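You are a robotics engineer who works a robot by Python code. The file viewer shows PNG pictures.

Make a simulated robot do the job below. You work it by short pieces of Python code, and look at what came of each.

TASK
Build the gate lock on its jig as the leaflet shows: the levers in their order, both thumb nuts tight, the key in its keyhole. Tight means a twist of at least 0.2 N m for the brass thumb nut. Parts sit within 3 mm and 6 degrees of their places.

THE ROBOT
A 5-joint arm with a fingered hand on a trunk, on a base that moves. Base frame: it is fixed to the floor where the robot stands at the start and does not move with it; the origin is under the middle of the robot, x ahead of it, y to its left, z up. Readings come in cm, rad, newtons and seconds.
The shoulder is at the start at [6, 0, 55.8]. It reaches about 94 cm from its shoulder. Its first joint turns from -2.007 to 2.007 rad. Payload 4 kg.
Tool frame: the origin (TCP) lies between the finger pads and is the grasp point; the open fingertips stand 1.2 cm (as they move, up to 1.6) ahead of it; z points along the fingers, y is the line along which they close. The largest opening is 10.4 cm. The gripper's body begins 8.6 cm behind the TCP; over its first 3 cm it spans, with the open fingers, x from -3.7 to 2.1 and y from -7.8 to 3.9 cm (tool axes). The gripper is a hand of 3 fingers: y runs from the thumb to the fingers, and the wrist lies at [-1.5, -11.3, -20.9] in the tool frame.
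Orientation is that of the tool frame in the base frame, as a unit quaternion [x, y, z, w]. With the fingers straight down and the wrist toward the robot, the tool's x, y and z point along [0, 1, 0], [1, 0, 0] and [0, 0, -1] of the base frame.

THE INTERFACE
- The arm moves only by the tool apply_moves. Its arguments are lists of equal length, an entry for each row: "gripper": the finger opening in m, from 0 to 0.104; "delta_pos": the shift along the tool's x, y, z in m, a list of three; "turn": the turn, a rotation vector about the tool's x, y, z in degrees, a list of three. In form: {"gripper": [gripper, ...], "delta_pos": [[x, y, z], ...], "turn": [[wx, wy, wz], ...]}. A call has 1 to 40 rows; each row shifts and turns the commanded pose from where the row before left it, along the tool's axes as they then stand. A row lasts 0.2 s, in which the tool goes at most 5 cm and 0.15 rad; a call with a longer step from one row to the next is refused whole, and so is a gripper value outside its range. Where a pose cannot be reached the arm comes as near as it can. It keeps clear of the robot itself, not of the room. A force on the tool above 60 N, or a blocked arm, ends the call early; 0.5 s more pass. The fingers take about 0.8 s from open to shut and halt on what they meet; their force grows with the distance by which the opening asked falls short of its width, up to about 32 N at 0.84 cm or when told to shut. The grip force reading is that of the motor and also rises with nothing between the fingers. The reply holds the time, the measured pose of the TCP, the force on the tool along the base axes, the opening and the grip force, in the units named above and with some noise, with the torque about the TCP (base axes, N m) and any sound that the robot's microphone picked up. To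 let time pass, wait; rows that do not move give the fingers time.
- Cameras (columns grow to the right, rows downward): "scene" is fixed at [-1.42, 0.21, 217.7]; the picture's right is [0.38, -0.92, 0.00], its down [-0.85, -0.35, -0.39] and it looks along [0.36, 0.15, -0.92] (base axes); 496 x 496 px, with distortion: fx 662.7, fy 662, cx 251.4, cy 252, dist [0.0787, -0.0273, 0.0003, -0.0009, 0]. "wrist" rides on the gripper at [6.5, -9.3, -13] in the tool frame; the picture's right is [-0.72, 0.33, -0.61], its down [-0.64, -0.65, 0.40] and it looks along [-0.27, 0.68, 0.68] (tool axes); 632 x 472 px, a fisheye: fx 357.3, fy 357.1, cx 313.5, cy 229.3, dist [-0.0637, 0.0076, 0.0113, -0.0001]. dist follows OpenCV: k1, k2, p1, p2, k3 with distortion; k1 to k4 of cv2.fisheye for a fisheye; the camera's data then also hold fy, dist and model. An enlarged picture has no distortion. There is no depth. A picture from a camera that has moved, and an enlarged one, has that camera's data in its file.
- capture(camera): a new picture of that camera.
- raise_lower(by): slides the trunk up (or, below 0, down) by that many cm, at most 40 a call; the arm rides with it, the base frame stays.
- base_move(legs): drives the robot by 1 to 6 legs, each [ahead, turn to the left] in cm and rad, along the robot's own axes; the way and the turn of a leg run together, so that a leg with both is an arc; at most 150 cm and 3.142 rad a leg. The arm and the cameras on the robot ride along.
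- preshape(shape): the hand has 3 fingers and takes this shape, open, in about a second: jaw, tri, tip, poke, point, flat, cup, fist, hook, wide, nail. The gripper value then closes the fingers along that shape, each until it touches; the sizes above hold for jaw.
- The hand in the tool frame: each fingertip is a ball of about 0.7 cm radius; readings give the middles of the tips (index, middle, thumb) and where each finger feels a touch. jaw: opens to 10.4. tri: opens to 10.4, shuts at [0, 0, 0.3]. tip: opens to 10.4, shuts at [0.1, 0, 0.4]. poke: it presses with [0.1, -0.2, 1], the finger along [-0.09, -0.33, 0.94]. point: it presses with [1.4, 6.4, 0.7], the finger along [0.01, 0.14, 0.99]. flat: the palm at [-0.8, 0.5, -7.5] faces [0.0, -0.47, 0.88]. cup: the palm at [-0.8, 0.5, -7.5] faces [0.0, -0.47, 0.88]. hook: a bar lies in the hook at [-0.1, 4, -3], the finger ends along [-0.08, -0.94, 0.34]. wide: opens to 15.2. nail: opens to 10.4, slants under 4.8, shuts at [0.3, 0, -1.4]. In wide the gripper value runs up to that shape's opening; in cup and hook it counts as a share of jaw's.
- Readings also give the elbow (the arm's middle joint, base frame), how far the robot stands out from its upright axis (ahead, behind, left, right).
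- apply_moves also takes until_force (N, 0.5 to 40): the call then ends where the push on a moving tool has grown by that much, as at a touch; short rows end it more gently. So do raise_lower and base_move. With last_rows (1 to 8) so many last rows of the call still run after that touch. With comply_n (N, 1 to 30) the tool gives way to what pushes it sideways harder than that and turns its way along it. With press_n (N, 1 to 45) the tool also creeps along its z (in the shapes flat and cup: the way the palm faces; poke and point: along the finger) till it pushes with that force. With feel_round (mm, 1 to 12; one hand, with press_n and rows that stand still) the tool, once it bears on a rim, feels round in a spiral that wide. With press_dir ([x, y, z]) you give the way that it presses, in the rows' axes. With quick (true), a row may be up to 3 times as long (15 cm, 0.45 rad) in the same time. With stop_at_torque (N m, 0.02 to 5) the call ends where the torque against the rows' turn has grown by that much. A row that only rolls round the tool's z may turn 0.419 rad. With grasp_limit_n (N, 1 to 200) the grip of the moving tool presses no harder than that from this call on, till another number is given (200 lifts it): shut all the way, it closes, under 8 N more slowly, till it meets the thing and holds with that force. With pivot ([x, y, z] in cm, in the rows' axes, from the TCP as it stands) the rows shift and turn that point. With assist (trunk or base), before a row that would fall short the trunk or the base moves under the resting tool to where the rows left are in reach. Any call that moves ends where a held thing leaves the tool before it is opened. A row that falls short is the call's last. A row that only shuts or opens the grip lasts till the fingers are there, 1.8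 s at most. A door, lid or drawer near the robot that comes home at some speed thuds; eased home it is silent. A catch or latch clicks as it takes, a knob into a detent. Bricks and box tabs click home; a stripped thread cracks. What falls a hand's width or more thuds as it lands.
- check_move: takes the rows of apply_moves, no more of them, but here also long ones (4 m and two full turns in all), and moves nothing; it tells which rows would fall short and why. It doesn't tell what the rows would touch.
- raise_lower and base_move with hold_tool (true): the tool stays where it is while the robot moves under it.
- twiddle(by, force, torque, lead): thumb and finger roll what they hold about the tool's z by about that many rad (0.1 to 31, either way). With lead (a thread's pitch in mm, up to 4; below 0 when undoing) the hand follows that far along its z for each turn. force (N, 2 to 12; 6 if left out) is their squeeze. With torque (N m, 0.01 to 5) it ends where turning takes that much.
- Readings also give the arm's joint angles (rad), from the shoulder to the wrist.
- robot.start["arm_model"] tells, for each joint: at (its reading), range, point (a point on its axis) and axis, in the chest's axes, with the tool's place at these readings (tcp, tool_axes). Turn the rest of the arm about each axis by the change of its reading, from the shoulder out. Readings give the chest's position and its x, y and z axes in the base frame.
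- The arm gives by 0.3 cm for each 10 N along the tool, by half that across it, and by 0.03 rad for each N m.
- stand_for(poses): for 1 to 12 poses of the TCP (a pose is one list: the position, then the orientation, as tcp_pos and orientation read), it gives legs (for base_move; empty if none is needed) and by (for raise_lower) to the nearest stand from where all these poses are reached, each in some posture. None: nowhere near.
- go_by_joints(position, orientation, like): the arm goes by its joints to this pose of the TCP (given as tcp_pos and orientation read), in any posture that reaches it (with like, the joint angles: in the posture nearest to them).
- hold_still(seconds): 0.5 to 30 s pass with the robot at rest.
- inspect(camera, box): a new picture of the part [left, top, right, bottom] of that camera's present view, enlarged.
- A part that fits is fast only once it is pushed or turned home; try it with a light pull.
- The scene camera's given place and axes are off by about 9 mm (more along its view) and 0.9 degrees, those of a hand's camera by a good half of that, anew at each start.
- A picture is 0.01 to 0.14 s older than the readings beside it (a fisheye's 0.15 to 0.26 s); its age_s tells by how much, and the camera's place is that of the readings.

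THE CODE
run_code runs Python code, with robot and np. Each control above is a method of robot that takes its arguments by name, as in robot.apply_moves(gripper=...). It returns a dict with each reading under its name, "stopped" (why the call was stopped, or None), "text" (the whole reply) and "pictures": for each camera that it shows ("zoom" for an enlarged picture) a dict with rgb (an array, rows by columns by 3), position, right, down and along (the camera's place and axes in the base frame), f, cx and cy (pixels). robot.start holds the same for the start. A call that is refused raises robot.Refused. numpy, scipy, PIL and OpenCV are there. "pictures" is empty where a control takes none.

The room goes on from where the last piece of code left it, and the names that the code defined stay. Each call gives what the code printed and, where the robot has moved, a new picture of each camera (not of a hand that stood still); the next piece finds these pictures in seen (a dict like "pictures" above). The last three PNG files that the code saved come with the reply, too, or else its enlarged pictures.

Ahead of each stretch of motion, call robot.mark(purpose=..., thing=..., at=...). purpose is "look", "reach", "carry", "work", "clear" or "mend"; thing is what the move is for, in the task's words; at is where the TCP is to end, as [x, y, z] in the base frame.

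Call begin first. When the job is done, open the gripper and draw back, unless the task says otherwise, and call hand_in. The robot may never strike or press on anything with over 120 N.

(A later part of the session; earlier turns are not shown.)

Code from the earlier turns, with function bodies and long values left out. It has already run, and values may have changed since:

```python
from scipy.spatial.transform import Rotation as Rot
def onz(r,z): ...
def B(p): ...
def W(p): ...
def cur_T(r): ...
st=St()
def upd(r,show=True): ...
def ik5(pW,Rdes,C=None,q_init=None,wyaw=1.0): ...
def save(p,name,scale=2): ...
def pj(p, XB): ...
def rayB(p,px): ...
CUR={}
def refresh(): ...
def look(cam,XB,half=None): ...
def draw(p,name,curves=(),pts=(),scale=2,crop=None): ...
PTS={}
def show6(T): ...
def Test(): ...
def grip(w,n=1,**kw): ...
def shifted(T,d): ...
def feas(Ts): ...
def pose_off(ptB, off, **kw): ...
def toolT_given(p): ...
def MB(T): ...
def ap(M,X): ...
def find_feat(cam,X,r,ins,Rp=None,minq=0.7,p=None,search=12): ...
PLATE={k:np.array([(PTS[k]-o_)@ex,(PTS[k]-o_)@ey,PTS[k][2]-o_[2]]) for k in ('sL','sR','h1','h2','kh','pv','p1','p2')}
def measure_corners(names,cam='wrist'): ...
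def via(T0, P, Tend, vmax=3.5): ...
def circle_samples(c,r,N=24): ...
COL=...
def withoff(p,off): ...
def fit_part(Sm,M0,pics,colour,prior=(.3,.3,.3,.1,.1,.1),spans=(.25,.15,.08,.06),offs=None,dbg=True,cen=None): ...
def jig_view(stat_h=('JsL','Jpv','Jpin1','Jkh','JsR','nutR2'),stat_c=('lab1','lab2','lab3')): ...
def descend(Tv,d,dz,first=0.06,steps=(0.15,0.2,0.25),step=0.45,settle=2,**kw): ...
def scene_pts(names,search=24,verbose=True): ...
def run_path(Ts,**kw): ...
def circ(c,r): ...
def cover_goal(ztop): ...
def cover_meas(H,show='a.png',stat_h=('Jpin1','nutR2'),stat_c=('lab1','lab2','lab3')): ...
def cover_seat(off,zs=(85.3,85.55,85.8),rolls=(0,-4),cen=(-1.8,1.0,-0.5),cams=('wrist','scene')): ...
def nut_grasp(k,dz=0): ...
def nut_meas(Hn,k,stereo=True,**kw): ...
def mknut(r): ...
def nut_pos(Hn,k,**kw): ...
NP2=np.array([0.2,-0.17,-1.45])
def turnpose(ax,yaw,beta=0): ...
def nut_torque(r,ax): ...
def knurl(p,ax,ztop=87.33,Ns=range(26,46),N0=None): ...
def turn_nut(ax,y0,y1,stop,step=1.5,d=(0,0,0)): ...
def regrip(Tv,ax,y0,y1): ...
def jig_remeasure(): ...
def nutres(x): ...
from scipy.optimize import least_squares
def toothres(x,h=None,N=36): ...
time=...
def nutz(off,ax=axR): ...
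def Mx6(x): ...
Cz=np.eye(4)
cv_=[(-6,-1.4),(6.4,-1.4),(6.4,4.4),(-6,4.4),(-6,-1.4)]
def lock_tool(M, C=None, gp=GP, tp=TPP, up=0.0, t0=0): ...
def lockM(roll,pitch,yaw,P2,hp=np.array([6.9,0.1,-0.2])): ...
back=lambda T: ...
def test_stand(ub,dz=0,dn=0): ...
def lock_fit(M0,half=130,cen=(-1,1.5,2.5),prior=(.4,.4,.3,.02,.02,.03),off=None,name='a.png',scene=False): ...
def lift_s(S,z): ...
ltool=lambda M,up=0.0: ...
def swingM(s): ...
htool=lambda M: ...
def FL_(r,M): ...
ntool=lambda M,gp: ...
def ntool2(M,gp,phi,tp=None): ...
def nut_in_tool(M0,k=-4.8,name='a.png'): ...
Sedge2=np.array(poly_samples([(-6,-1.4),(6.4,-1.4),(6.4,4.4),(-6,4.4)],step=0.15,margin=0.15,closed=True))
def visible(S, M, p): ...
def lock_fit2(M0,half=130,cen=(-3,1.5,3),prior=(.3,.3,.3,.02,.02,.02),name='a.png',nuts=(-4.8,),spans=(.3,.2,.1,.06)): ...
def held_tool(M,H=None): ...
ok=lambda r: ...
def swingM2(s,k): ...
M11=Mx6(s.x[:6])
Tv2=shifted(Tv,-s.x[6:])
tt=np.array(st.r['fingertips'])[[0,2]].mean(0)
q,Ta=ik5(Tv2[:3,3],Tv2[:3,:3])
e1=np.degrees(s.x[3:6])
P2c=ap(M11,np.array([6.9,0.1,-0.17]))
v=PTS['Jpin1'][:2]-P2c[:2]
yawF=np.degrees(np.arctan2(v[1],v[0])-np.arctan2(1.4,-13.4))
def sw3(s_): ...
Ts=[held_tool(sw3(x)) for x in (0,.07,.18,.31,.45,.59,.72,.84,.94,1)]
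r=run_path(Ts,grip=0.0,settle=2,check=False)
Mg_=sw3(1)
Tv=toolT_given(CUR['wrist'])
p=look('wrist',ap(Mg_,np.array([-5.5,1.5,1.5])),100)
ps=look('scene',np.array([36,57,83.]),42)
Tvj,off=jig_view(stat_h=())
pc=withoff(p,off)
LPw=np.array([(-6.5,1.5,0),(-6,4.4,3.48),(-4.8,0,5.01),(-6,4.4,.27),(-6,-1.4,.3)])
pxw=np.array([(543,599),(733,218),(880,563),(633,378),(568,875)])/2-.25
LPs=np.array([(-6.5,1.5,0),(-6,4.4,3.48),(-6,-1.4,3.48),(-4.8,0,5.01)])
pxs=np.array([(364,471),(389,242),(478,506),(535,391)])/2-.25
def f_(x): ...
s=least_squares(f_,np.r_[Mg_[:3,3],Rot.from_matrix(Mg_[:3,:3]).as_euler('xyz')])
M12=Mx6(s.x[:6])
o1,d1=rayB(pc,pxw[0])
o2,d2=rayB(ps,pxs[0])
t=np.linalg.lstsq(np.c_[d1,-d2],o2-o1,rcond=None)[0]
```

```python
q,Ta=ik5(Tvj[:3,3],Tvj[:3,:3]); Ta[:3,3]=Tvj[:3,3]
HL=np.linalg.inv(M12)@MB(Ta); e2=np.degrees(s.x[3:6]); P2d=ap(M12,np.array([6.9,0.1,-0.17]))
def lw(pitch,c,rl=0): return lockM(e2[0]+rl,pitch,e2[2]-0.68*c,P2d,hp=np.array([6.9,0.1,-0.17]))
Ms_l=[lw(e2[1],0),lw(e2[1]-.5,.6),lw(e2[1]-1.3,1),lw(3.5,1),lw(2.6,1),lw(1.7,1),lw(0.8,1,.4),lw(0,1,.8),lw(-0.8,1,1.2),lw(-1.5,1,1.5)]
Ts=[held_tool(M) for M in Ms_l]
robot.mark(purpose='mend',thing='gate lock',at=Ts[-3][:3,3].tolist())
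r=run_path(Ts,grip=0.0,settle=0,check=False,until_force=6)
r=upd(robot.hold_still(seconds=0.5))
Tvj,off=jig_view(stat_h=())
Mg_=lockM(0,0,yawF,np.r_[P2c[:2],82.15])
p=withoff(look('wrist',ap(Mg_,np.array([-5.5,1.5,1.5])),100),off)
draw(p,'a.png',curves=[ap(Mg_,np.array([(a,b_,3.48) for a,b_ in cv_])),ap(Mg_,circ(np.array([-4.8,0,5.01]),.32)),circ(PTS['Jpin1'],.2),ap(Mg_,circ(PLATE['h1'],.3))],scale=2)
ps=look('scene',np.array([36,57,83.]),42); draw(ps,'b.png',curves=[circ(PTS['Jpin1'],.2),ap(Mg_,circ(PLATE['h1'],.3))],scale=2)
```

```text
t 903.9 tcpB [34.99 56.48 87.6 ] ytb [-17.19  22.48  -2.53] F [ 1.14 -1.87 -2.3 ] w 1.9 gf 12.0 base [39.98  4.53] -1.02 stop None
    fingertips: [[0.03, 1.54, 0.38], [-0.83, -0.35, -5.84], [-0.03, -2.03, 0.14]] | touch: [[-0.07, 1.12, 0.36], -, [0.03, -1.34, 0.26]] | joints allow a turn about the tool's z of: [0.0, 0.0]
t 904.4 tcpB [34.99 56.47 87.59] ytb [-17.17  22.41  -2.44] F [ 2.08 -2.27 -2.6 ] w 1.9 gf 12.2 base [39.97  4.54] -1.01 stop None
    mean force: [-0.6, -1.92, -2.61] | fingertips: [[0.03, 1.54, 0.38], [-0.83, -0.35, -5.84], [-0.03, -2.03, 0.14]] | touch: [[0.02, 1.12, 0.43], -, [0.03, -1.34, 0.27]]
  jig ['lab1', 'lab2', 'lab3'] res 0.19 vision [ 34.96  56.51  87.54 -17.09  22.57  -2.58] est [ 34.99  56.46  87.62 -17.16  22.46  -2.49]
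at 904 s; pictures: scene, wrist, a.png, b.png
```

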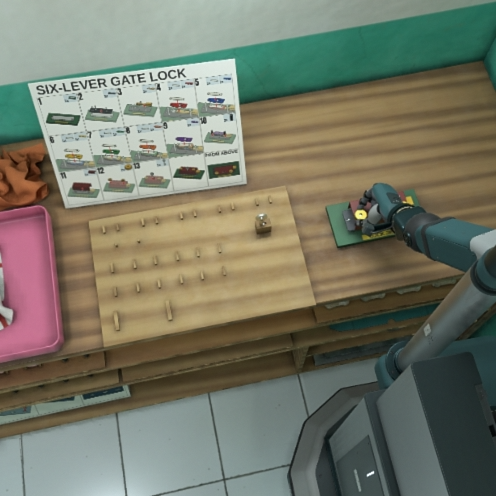

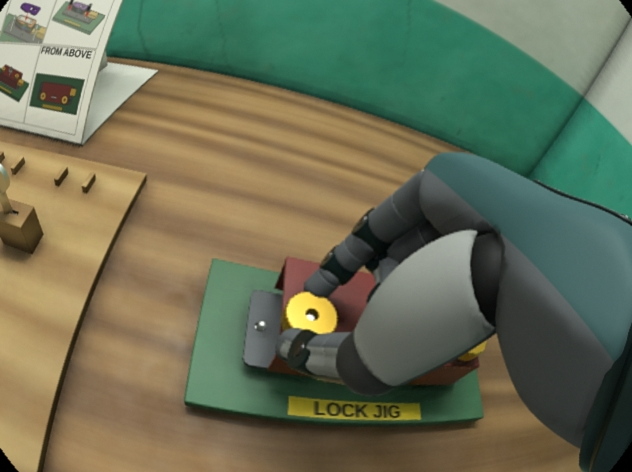

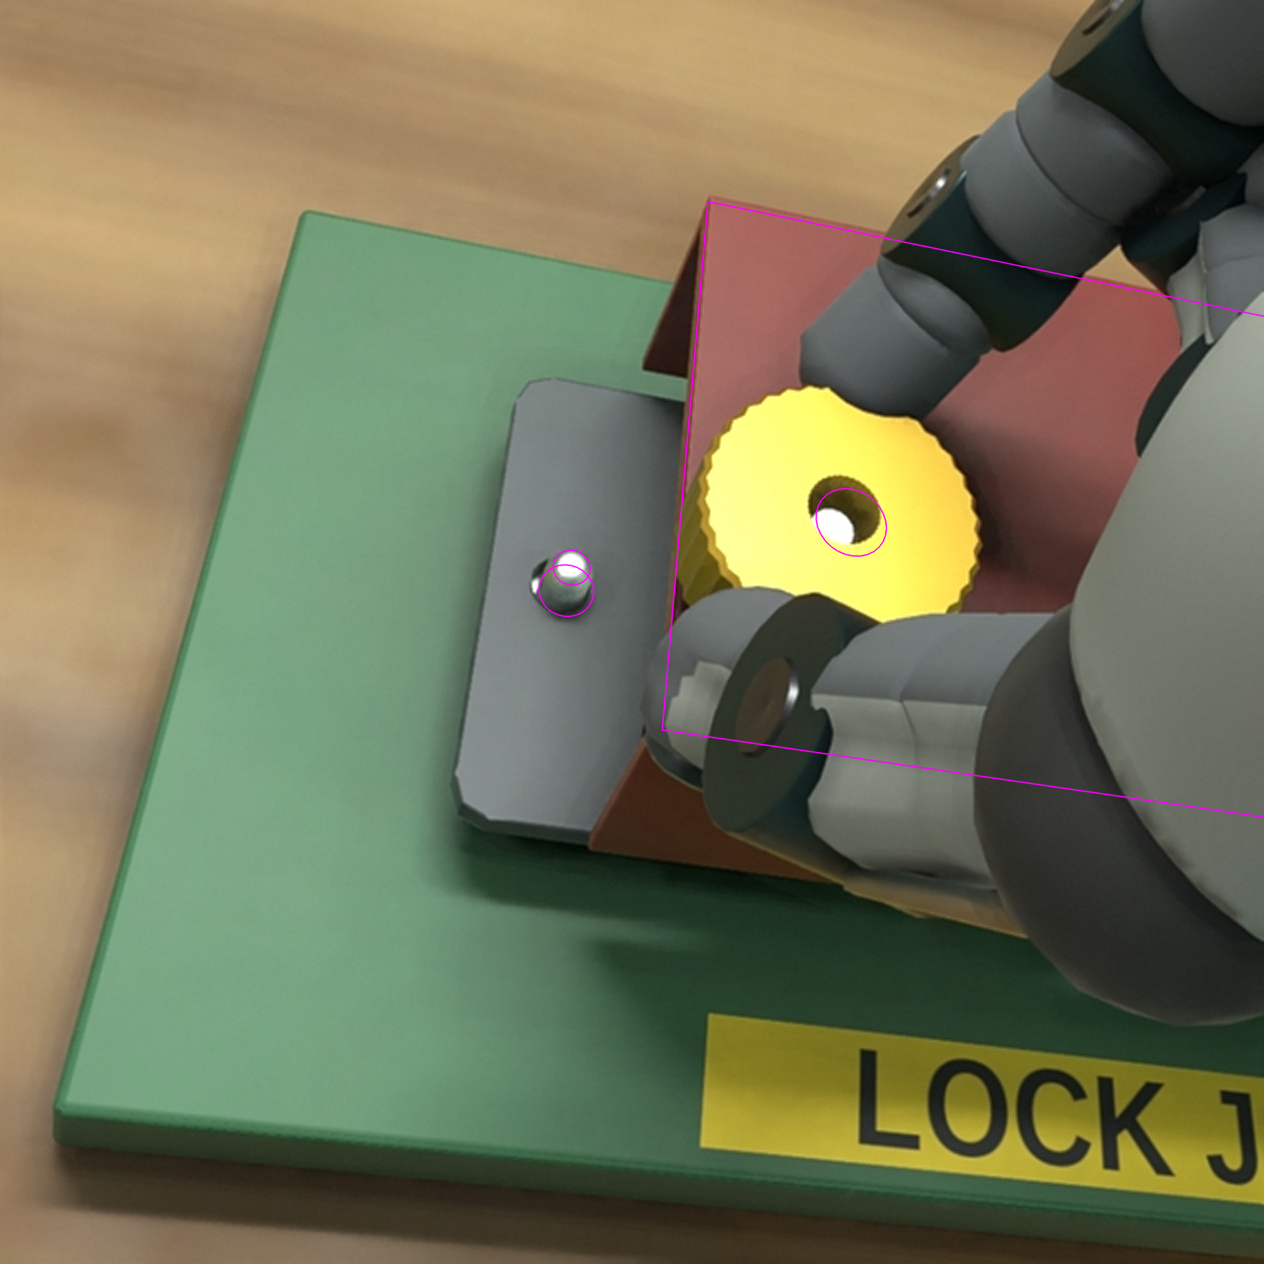

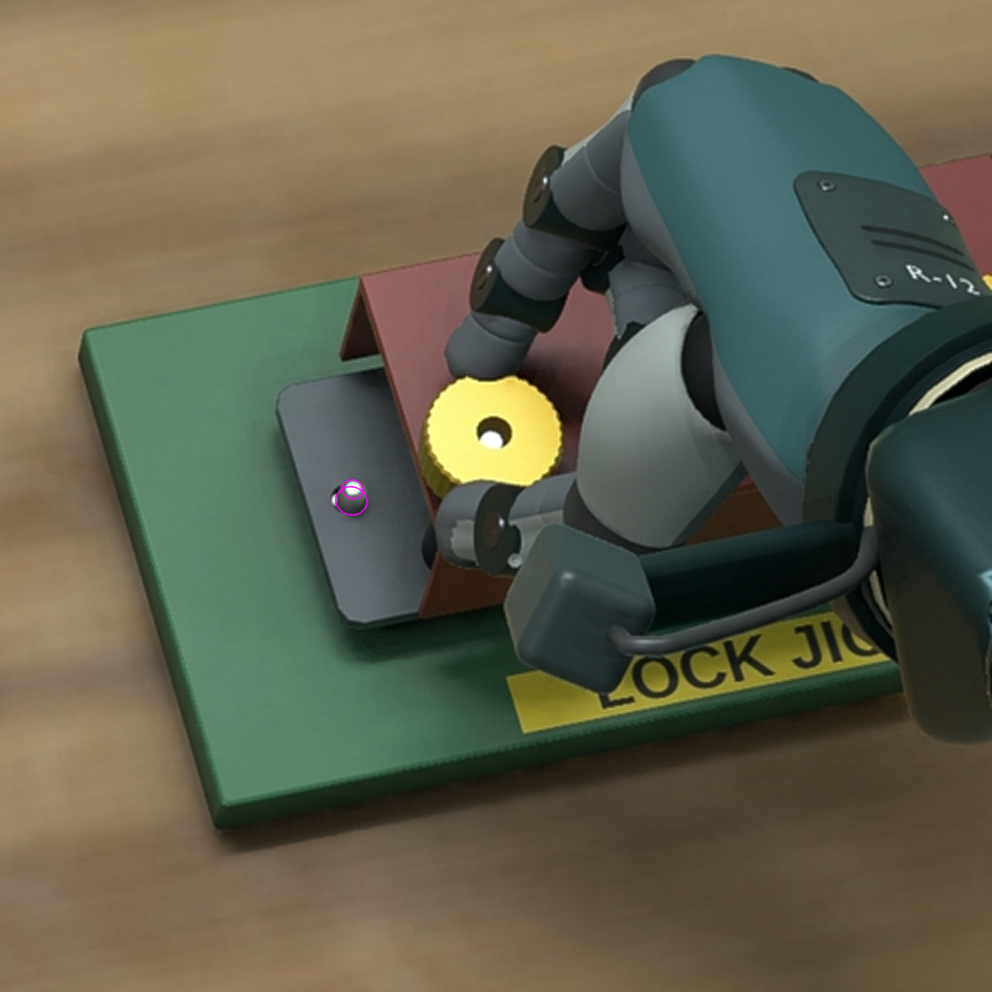

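```python
for r_ in st.log[-8:]:
    T_=cur_T(r_); axn=ap(MB(T_),tt); print(r_['time'],nut_torque(r_,axn))
Mseat=lockM(0,0,yawF,np.r_[P2c[:2],82.15])
axR=ap(Mseat,np.array([4.8,0,4.58])); print(axR)
TPP=np.array([0.03,-0.12,0.35])
Tg=pose_off(axR,TPP,y0=0); Th=shifted(Tg,[0,0,1.7]); print(show6(Tg))
robot.mark(purpose='reach',thing='second thumb nut',at=Tg[:3,3].tolist())
Ta=Test(); pa=B(Ta[:3,3])
Ts=[Ta,Ta,Ta]+feas([shifted(Ta,[0,0,.6]),shifted(Ta,[0,0,1.5])])
Ts+=via(Ts[-1],[pa+[2.5,0,2.2],B(Th[:3,3])+[-1.5,0,0.9]],Th,vmax=2.2)[1:]
for T in Ts: print(show6(T).round(1))
r=run_path(Ts,grip=0.038,settle=2)
Tv,off=jig_view(stat_h=('Jpin1',))
pw=withoff(look('wrist',axR,60),off); save(pw,'a.png',2)
```

```text
893.6 [ 0.02  0.02 -0.01]
895.7 [-0.02 -0.   -0.03]
896.2 [ 0.01  0.   -0.  ]
897.3 [-0.   -0.   -0.01]
899.4 [-0.01 -0.    0.01]
901.7 [-0.07 -0.01 -0.01]
903.9 [-0.   -0.01 -0.02]
904.4 [ 0.04 -0.02 -0.03]
[44.65 56.38 86.93]
[44.68 56.5  87.28 -0.25 -0.    0.  ]
[ 35.   56.5  87.6 -17.2  22.5  -2.5]
[ 35.   56.5  87.6 -17.2  22.5  -2.5]
[ 35.   56.5  87.6 -17.2  22.5  -2.5]
[ 35.   56.5  88.2 -17.2  22.4  -2.5]
[ 35.   56.5  89.1 -17.2  22.4  -2.5]
[ 35.9  56.5  89.5 -15.2  19.4  -2. ]
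[ 37.1  56.5  89.8 -12.2  15.4  -1.7]
[38.9 56.5 89.8 -8.6 10.8 -1.2]
[41.1 56.5 89.9 -4.7  6.  -0.7]
[42.9 56.5 89.9 -0.3  1.4 -0.2]
[44.  56.5 89.6  0.5 -0.   0. ]
[44.7 56.5 89.  -0.2 -0.   0. ]
t 907.0 tcpB [44.65 56.45 89.05] ytb [ 0.02 -0.2  -0.11] F [ 1.31  0.68 -0.1 ] w 3.76 gf 0.1 base [39.96  4.52] -1.01 stop None
    mean force: [0.46, 0.15, -0.12] | fingertips: [[0.01, 2.63, 0.35], [-0.93, -0.4, -4.73], [0.02, -2.7, 0.28]] | joints allow a turn about the tool's z of: [0.0, 0.0]
  jig ['lab1', 'lab2', 'lab3'] res 0.18 vision [44.53 56.63 88.85  0.2  -0.11 -0.04] est [44.53 56.47 88.98  0.12 -0.1  -0.05]
at 907 s; pictures: scene, wrist, a.png
```

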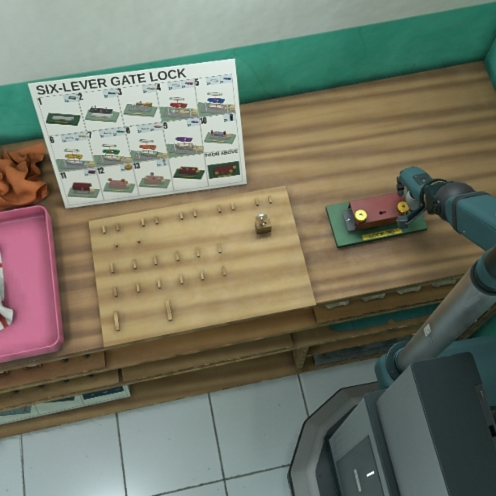

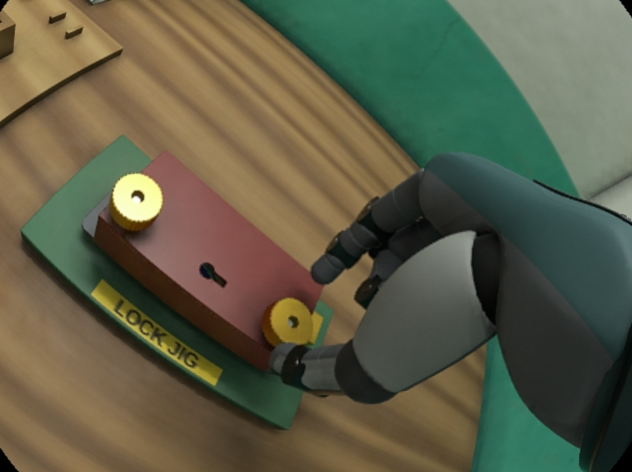

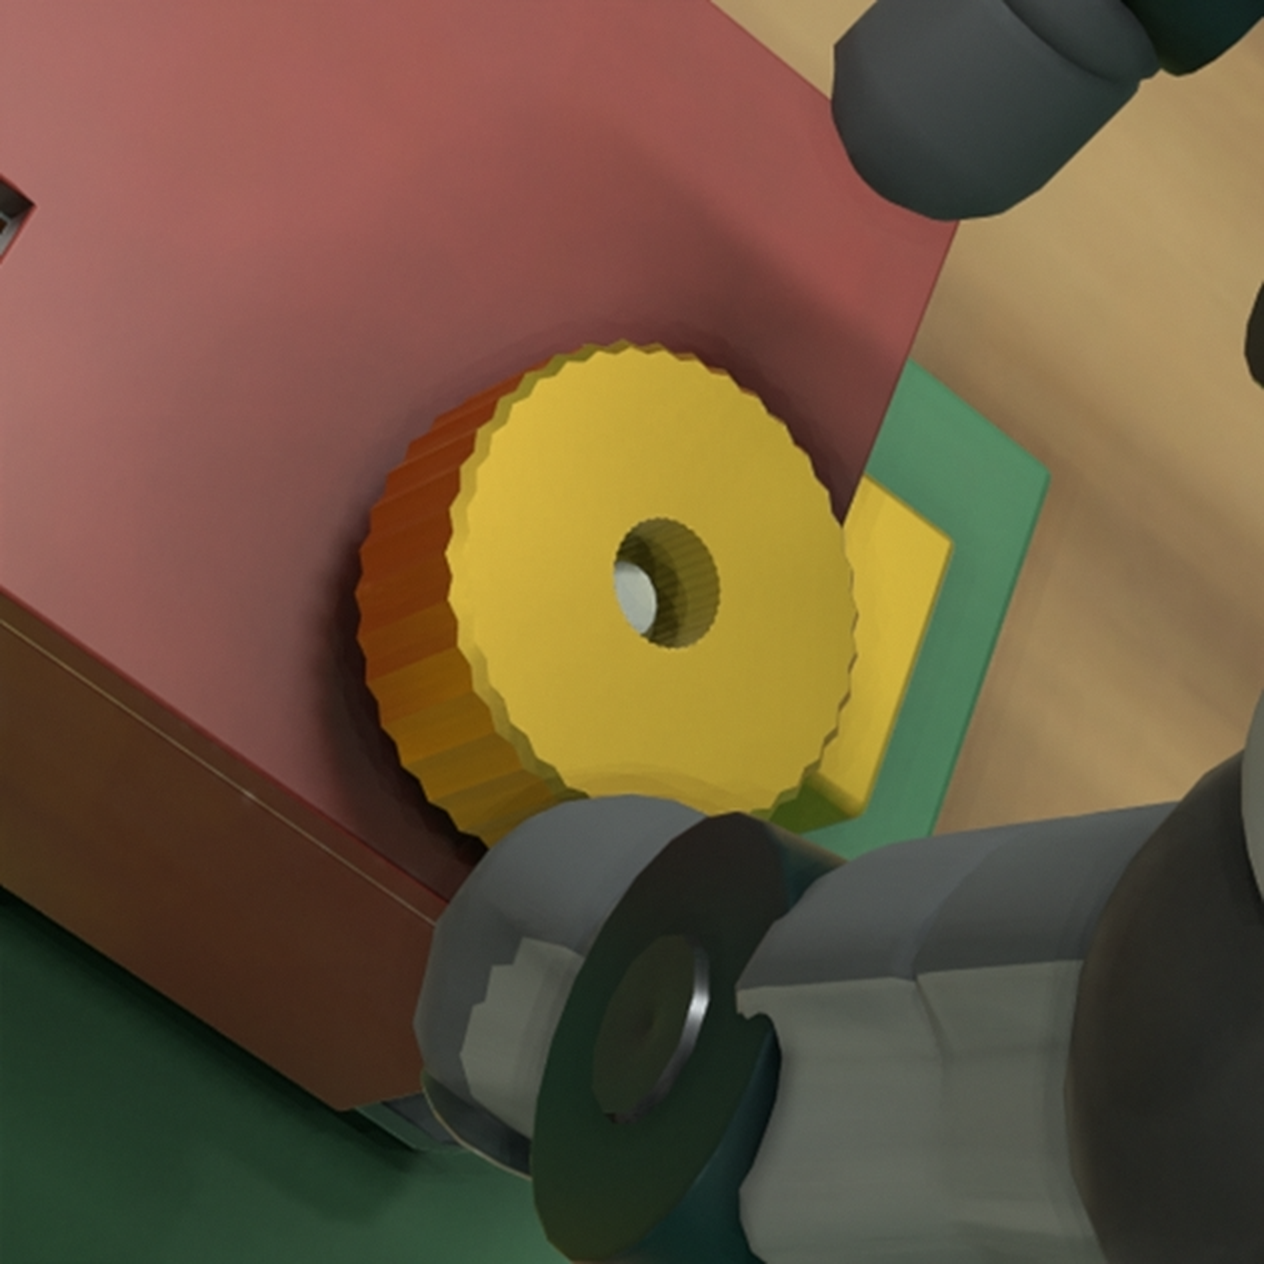

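```python
def twoview(X,rr,ins,off,half=50):
    fw=find_feat('wrist',X,rr,ins,p=withoff(look('wrist',X,half),off),search=18,minq=0.4); fs=find_feat('scene',X,rr,ins,search=12,minq=0.4)
    out={}
    if fw: out['w']=onz(rayB(fw[0],fw[1]),X[2]).round(2)
    if fs: out['s']=onz(rayB(fs[0],fs[1]),X[2]).round(2)
    if fw and fs:
        o1,d1=rayB(fw[0],fw[1]); o2,d2=rayB(fs[0],fs[1]); t=np.linalg.lstsq(np.c_[d1,-d2],o2-o1,rcond=None)[0]; out['tri']=(o1+t[0]*d1).round(2); out['gap']=np.linalg.norm(o1+t[0]*d1-o2-t[1]*d2).round(2)
    return out
FT={}
for k,X,rr in (('nutL',(-4.8,0,5.01),.32),('nutR',(4.8,0,5.01),.32),('kh',(0,.2,3.48),.42)):
    FT[k]=twoview(ap(Mseat,np.array(X,float)),rr,0,off); print(k,ap(Mseat,np.array(X,float)),FT[k])
print(scene_pts(['Jpin1'],search=12))
Mc_,E=fit_part(visible(np.vstack([Sedge2,[s for s in circle_samples((0,.2),.42,24) if s[0]<0.3]]),Mseat,pw),Mseat@Cz,[withoff(look('wrist',ap(Mseat,np.array([0,1.5,3.5])),150),off),look('scene',ap(Mseat,np.array([0,1.5,3.5])),42)],COL['cover'],prior=(.3,.3,.3,.04,.04,.03))
ps=look('scene',np.array([40,57,84.]),45); save(ps,'a.png',2)
print(knurl(pw,axR,ztop=87.33,N0=36))
```

```text
nutL [35.05 56.26 87.36] {'w': array([35.  , 56.26, 87.36]), 's': array([34.99, 56.28, 87.36]), 'tri': array([34.99, 56.28, 87.31]), 'gap': np.float64(0.01)}
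nutR [44.65 56.38 87.36] {'w': array([44.57, 56.35, 87.36]), 's': array([44.6 , 56.37, 87.36]), 'tri': array([44.64, 56.44, 87.21]), 'gap': np.float64(0.01)}
kh [39.84 56.52 85.83] {'w': array([39.85, 56.53, 85.83]), 's': array([39.87, 56.55, 85.83]), 'tri': array([39.85, 56.53, 85.82]), 'gap': np.float64(0.03)}
   Jpin1 (array([33.3 , 57.76, 82.87]), array([0.02, 0.02]))
{'Jpin1': array([33.3 , 57.76, 82.87])}
  edges [184, 178] of 202 inl 0.98 med 0.32 pos [39.88 56.37 85.79] rot [-0.73  0.07  0.49]
(37, -2.36, 731)
at 907 s; pictures: a.png
```

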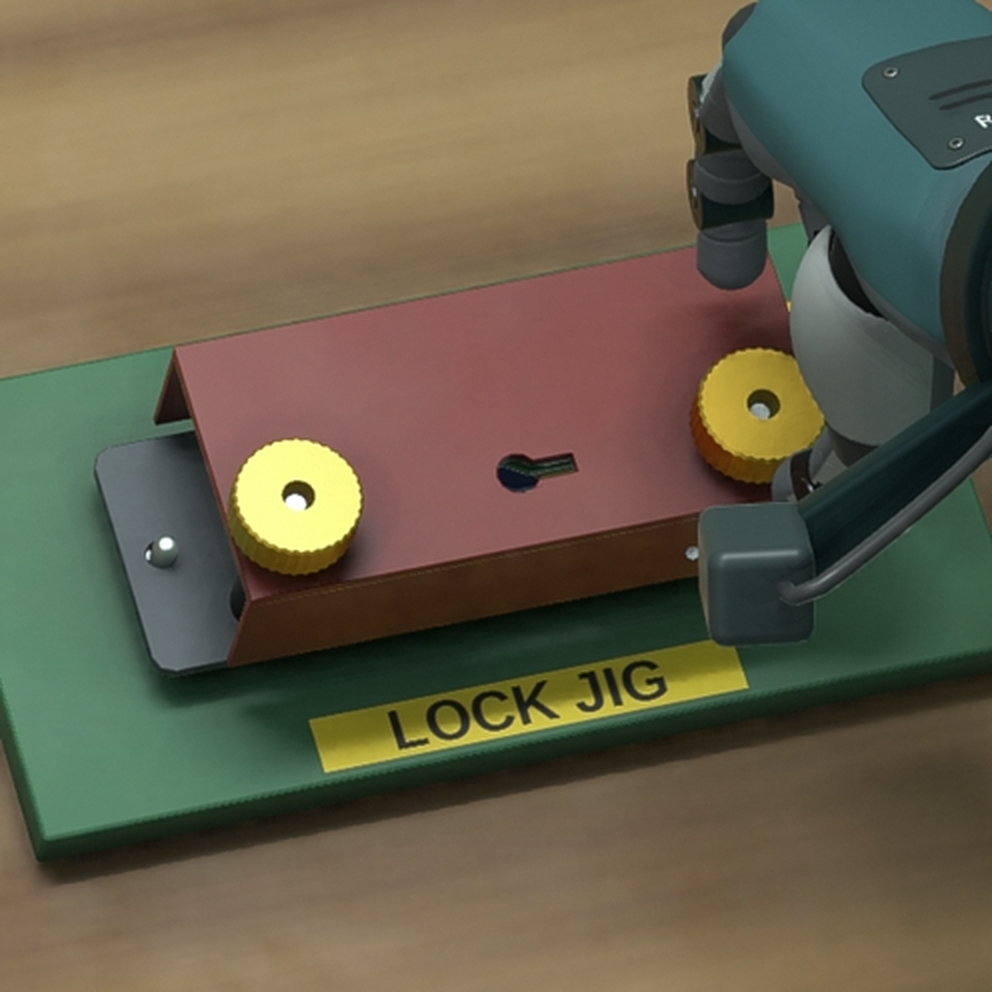

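```python
PTS['nut1']=np.array([34.99,56.28,87.33]); axR=np.array([44.60,56.38,86.90])
e=axR-ap(MB(Tv),TPP); print(e)
r=descend(Tv,e[:2],-e[2],first=0.25,steps=(0.4,),step=0.4,settle=3,grasp_limit_n=14)
Tv,off=jig_view(stat_h=('nut1',)); tips=ap(MB(Tv),np.array(r['fingertips'])); print('pinch',ap(MB(Tv),TPP)-axR,'tips',tips[[0,2]]-axR,r.get('touch'))
pw=withoff(look('wrist',axR,55),off); save(pw,'a.png',2); print(knurl(pw,axR,ztop=87.33,N0=36))
```

```text
[ 0.1  -0.13 -1.6 ]
t 908.7 tcpB [44.59 56.26 87.35] ytb [ 0.02 -0.2  -0.11] F [-0.14 -0.03  0.5 ] w 3.76 gf 0.0 base [39.97  4.53] -1.01 stop None
    mean force: [0.13, 0.11, 0.02] | fingertips: [[0.01, 2.63, 0.35], [-0.93, -0.4, -4.73], [0.02, -2.7, 0.28]] | joints allow a turn about the tool's z of: [0.0, 0.0]
  jig ['lab1', 'lab2', 'lab3', 'nut1'] res 0.11 vision [44.66 56.39 87.18  0.12 -0.17 -0.08] est [44.6  56.32 87.27  0.06 -0.1  -0.04]
pinch [ 0.03 -0.11 -0.07] tips [[ 0.05  2.64 -0.06]
 [ 0.05 -2.69 -0.  ]] None
(37, -1.5, 603)
at 909 s; pictures: scene, wrist, a.png
```

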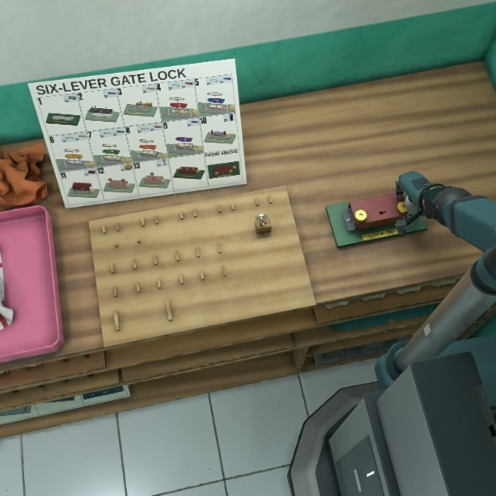

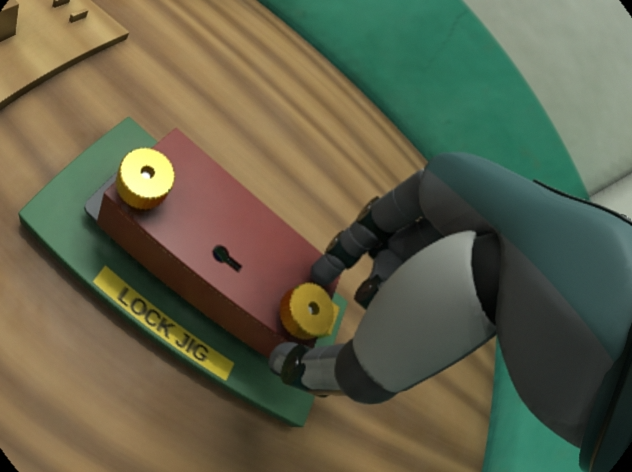

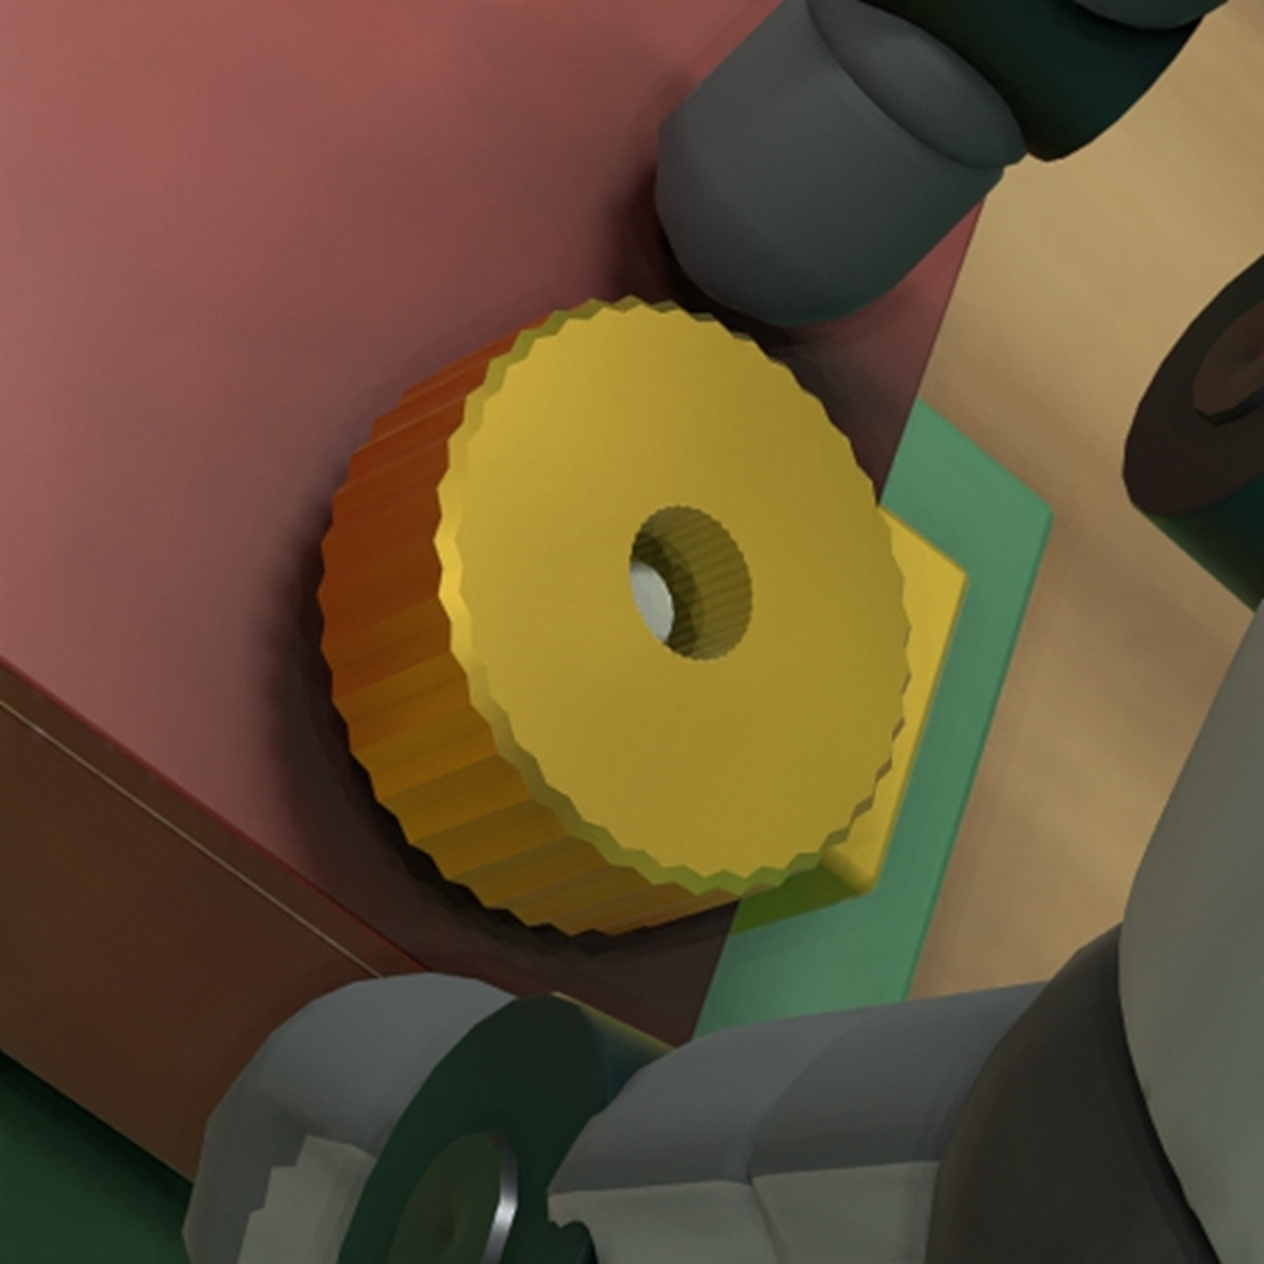

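```python
robot.mark(purpose='work',thing='second thumb nut',at=list(st.r['tcp_pos']))
t0=time.time()
r=upd(robot.twiddle(by=1.6,force=12,lead=0.1)); print(r['text'][-260:],time.time()-t0,r['stopped'])
Tv,off=jig_view(stat_h=('nut1',)); tips=ap(MB(Tv),np.array(r['fingertips'])); print('pinch',ap(MB(Tv),TPP)-axR,'tips',tips[[0,2]]-axR,r.get('touch'))
pw=withoff(look('wrist',axR,55),off); save(pw,'a.png',2); print(knurl(pw,axR,ztop=87.33,N0=36))
```

```text
t 921.4 tcpB [44.69 56.33 87.22] ytb [ 0.02 -0.1  -0.31] F [0.53 0.24 1.5 ] w 1.41 gf 12.0 base [39.97  4.52] -1.01 stop the wrist has no room to roll
    mean force: [0.89, -0.53, 3.8] | fingertips: [[0.12, 1.17, 0.37], [-0.82, -0.2, -5.75], [-0.05, -1.61, 0.33]] | touch: [[0.04, 1.16, 0.35], -, [-0.09, -1.37, 0.29]] | fingers rolled: 0.96 | strokes: 2 | stopped: the wrist has no room to roll
heading: [26.48, -30.34, -0.989]
stands out: [28.6, 28.6, 56.3, 32.6]
chest position: [26.33, -30.41, 101.72]
chest axes: [[0.5509, -0.8346, 0.0], [0.8346, 0.5509, 0.0], [0.0001, 0.0, 1.0]]
fingers rolled: 0.96
strokes: 2
stopped: the wrist has no room to roll 230.39162015914917 the wrist has no room to roll
  jig ['lab1', 'lab2', 'lab3', 'nut1'] res 0.99 vision [44.69 56.42 87.01  0.09 -0.07 -0.36] est [44.69 56.34 87.2  -0.05 -0.1  -0.22]
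pinch [ 0.06 -0.08 -0.24] tips [[-0.04  1.21 -0.25]
 [ 0.14 -1.57 -0.23]] [[0.04, 1.16, 0.35], None, [-0.09, -1.37, 0.29]]
(30, -0.53, 185)
at 923 s; pictures: scene, wrist, a.png
```

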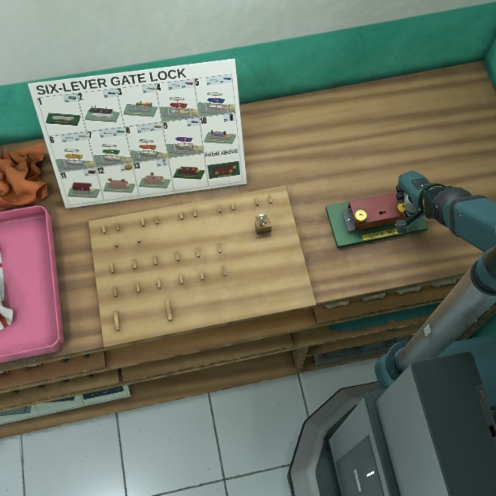

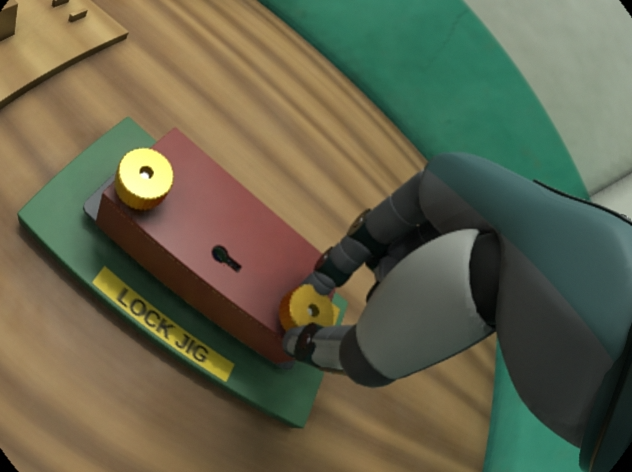

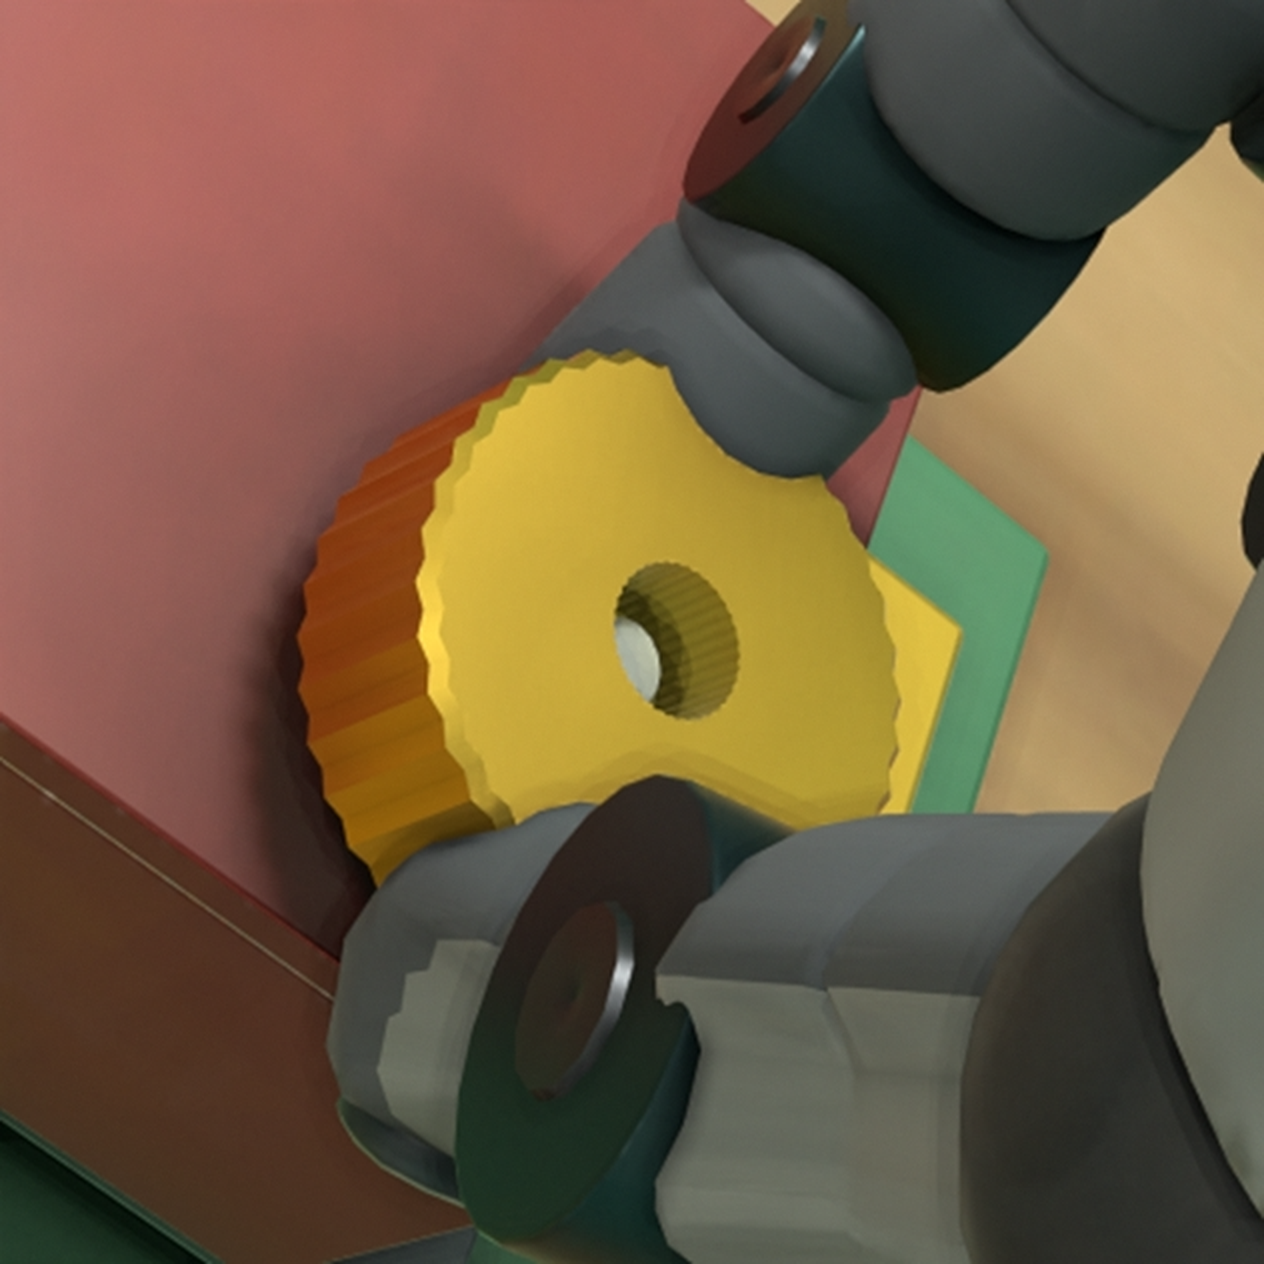

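```python
q,Ta=ik5(Tv[:3,3],Tv[:3,:3]); Ta[:3,3]=Tv[:3,3]
NP2_nail=NP2.copy(); NP2=np.array([0.03,-0.08,0.35])
axT=np.array([44.60,56.38,86.97])
y0,y1=0.0,10.0
e=Ta[:3,3]-turnpose(axT,y0)[:3,3]; Ts=[Ta,Ta]
for i,y in enumerate(np.linspace(y0,y1,5)[1:]):
    T=turnpose(axT,y); T[:3,3]+=e*max(0,1-(i+1)/2); Ts.append(T)
r=run_path(Ts,grip=0.034,settle=3,check=True)
Tv,off=jig_view(stat_h=('nut1',)); tips=ap(MB(Tv),np.array(r['fingertips'])); print('pinch',ap(MB(Tv),NP2)-axT,'tips',tips[[0,2]]-axT,r.get('touch'),'axis in tool',ap(np.linalg.inv(MB(Tv)),axT))
pw=withoff(look('wrist',axR,55),off); save(pw,'a.png',2); print(knurl(pw,axR,ztop=87.33,N0=36))
print(twoview(np.r_[axR[:2],87.33],.32,0,off))
```

```text
t 926.1 tcpB [44.48 56.49 87.39] ytb [ 9.94 -7.05 -0.1 ] F [0.33 0.13 0.4 ] w 3.55 gf 0.1 base [39.96  4.54] -1.01 stop None
    mean force: [-0.23, -0.23, 0.05] | fingertips: [[0.01, 2.43, 0.34], [-0.8, -0.38, -4.71], [-0.03, -2.47, 0.31]] | joints allow a turn about the tool's z of: [0.0, 0.0]
  jig ['lab1', 'lab2', 'lab3', 'nut1'] res 1.21 vision [44.61 56.5  87.34  9.98 -7.05 -0.03] est [44.54 56.45 87.39  9.89 -7.05 -0.16]
pinch [0.04 0.05 0.02] tips [[-0.38  2.52  0.04]
 [ 0.51 -2.3   0.07]] None axis in tool [ 0.08 -0.12  0.37]
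(37, -4.83, 862)
{'w': array([44.62, 56.31, 87.33]), 's': array([44.63, 56.3 , 87.33]), 'tri': array([44.62, 56.31, 87.34]), 'gap': np.float64(0.01)}
at 926 s; pictures: scene, wrist, a.png
```

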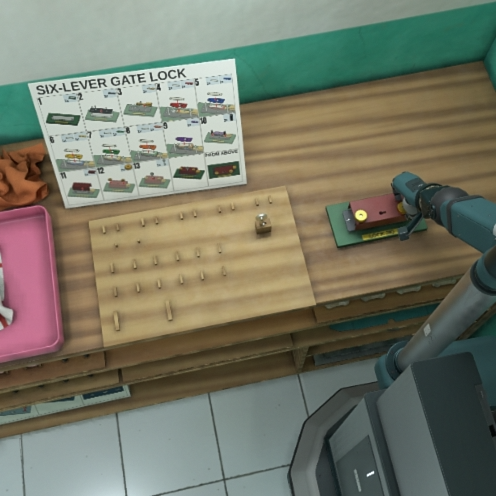

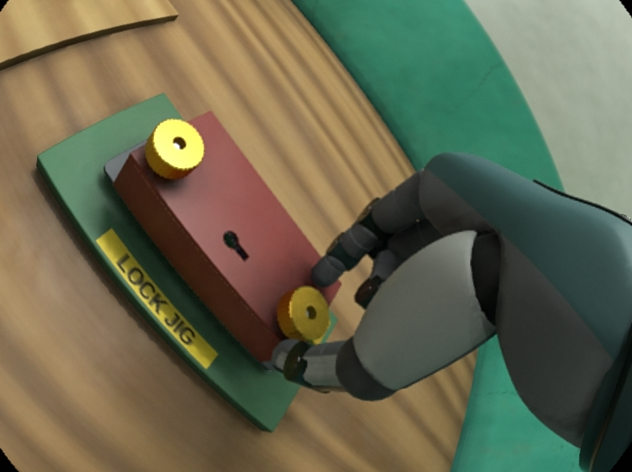

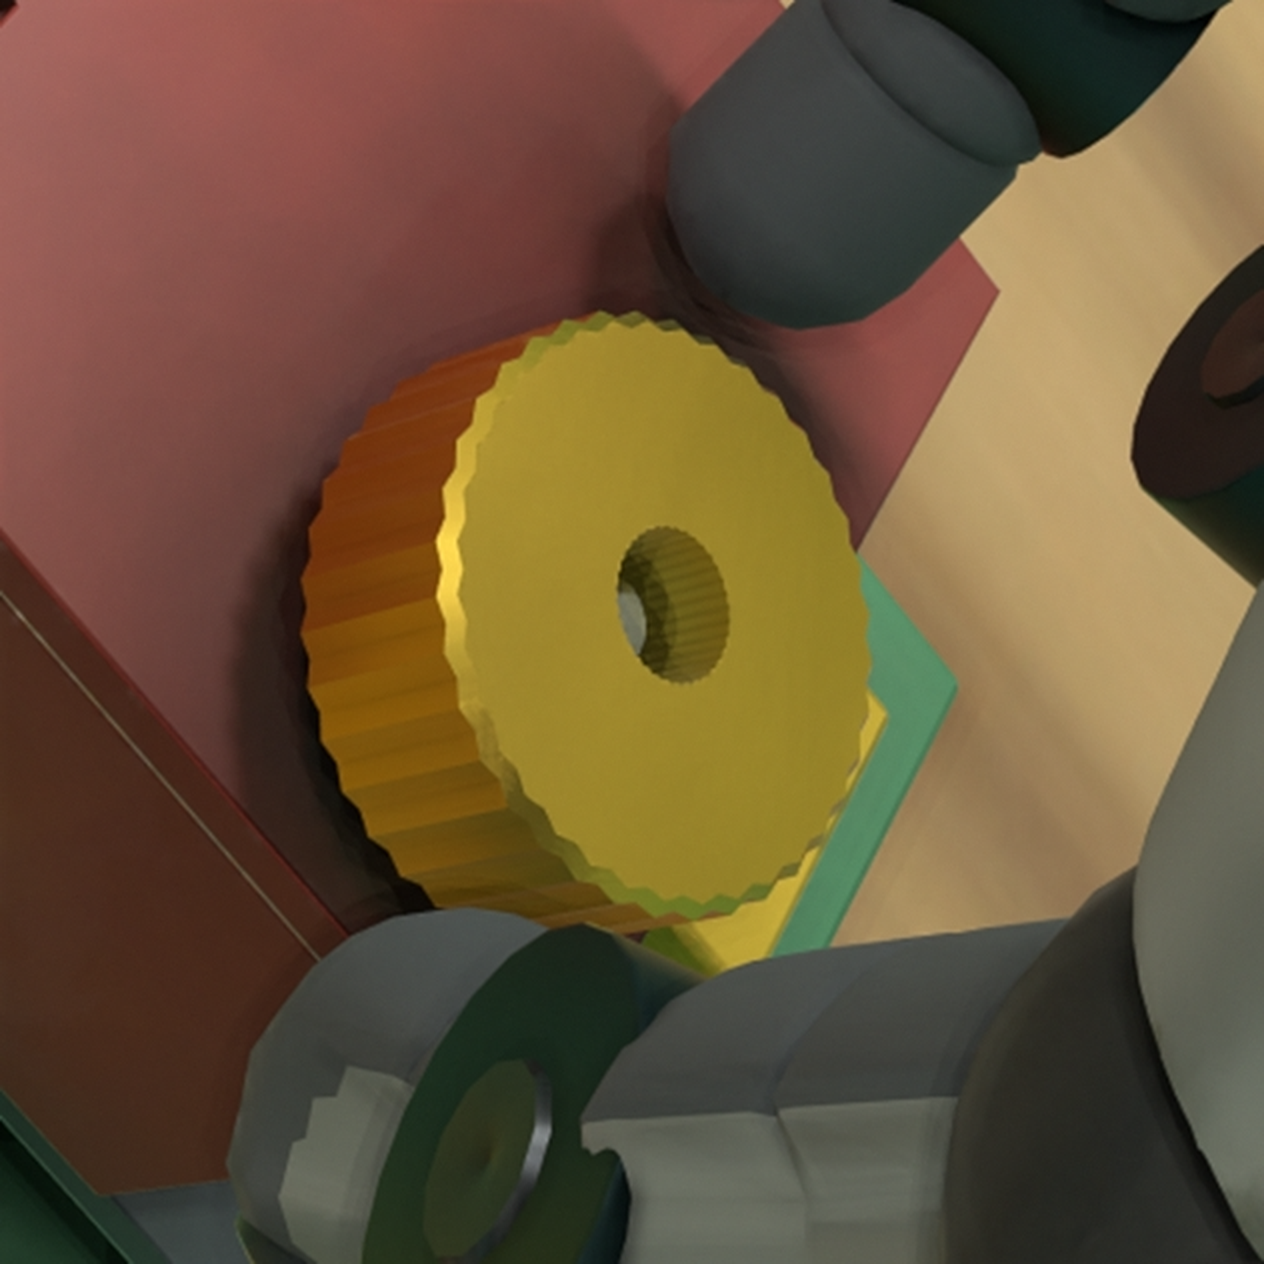

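```python
axT=np.array([44.62,56.33,86.95])
r=robot.apply_moves(gripper=[0.0]*3,delta_pos=[[0,0,0]]*3,turn=[[0,0,0]]*3,grasp_limit_n=15); st.grip=0.0; upd(r); print('torque',nut_torque(r,axT))
def calm(r): return r['grip_width']>1.65 and r.get('touch') and r['touch'][0] and r['touch'][2]
def turn2(ax,y0,y1,stop,step=1.7,d=(0,0,0)):
    n_=int(np.ceil(abs(y1-y0)/step)); Ts=[shifted(turnpose(ax,y),np.array(d)*min(1,i/3)) for i,y in enumerate(np.linspace(y0,y1,n_+1))]
    r=run_path(Ts,grip=0.0,settle=0,check=False,stop_at_torque=stop); T1=nut_torque(r,ax)
    r=upd(robot.hold_still(seconds=0.5),False); print('torque',T1,nut_torque(r,ax),'F',B(np.array(r['mean force'])),r['grip_width'],r['fingertips'],r.get('touch')); return r
if calm(r):
    r=turn2(axT,10,-2,0.27)
    if not calm(r): r=grip(0.034,2)
    Tv,off=jig_view(stat_h=()); print('pinch',ap(MB(Tv),NP2)-axT); pw=withoff(look('wrist',axR,55),off); save(pw,'a.png',2); print(knurl(pw,axR,ztop=87.33,N0=36))
else: r=grip(0.034,2)
```

```text
t 928.2 tcpB [44.49 56.49 87.37] ytb [ 9.83 -7.04 -0.11] F [-0.75  0.15 -0.4 ] w 1.98 gf 15.2 base [39.96  4.54] -1.01 stop None
    mean force: [-0.11, -0.01, -0.22] | fingertips: [[0.08, 1.49, 0.38], [-0.88, -0.45, -5.63], [-0.02, -1.94, 0.29]] | touch: [[0.03, 1.04, 0.32], -, [0.06, -1.47, 0.29]] | joints allow a turn about the tool's z of: [0.0, 0.0]
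torque [-0.01  0.01 -0.03]
t 930.7 tcpB [44.52 56.52 87.41] ytb [-1.57  0.92 -0.02] F [-0.13  0.33 -0.5 ] w 1.95 gf 14.8 base [39.97  4.55] -1.01 stop None
    fingertips: [[0.02, 1.45, 0.36], [-0.9, -0.31, -5.87], [-0.21, -1.98, 0.32]] | touch: [[0.06, 1.04, 0.37], -, [-0.11, -1.51, 0.3]] | joints allow a turn about the tool's z of: [0.0, 0.0]
torque [0.05 0.   0.12] [ 0.02 -0.    0.14] F [ 0.34 -0.14  0.09] 1.95 [[0.02, 1.45, 0.36], [-0.9, -0.31, -5.87], [-0.21, -1.98, 0.32]] [[0.01, 0.97, 0.42], None, [-0.1, -1.5, 0.33]]
  jig ['lab1', 'lab2', 'lab3'] res 0.13 vision [44.65 56.54 87.33 -1.5   1.03 -0.05] est [44.55 56.52 87.42 -1.56  1.03  0.04]
pinch [-0.01  0.13  0.03]
(32, 4.38, 398)
at 931 s; pictures: scene, wrist, a.png
```

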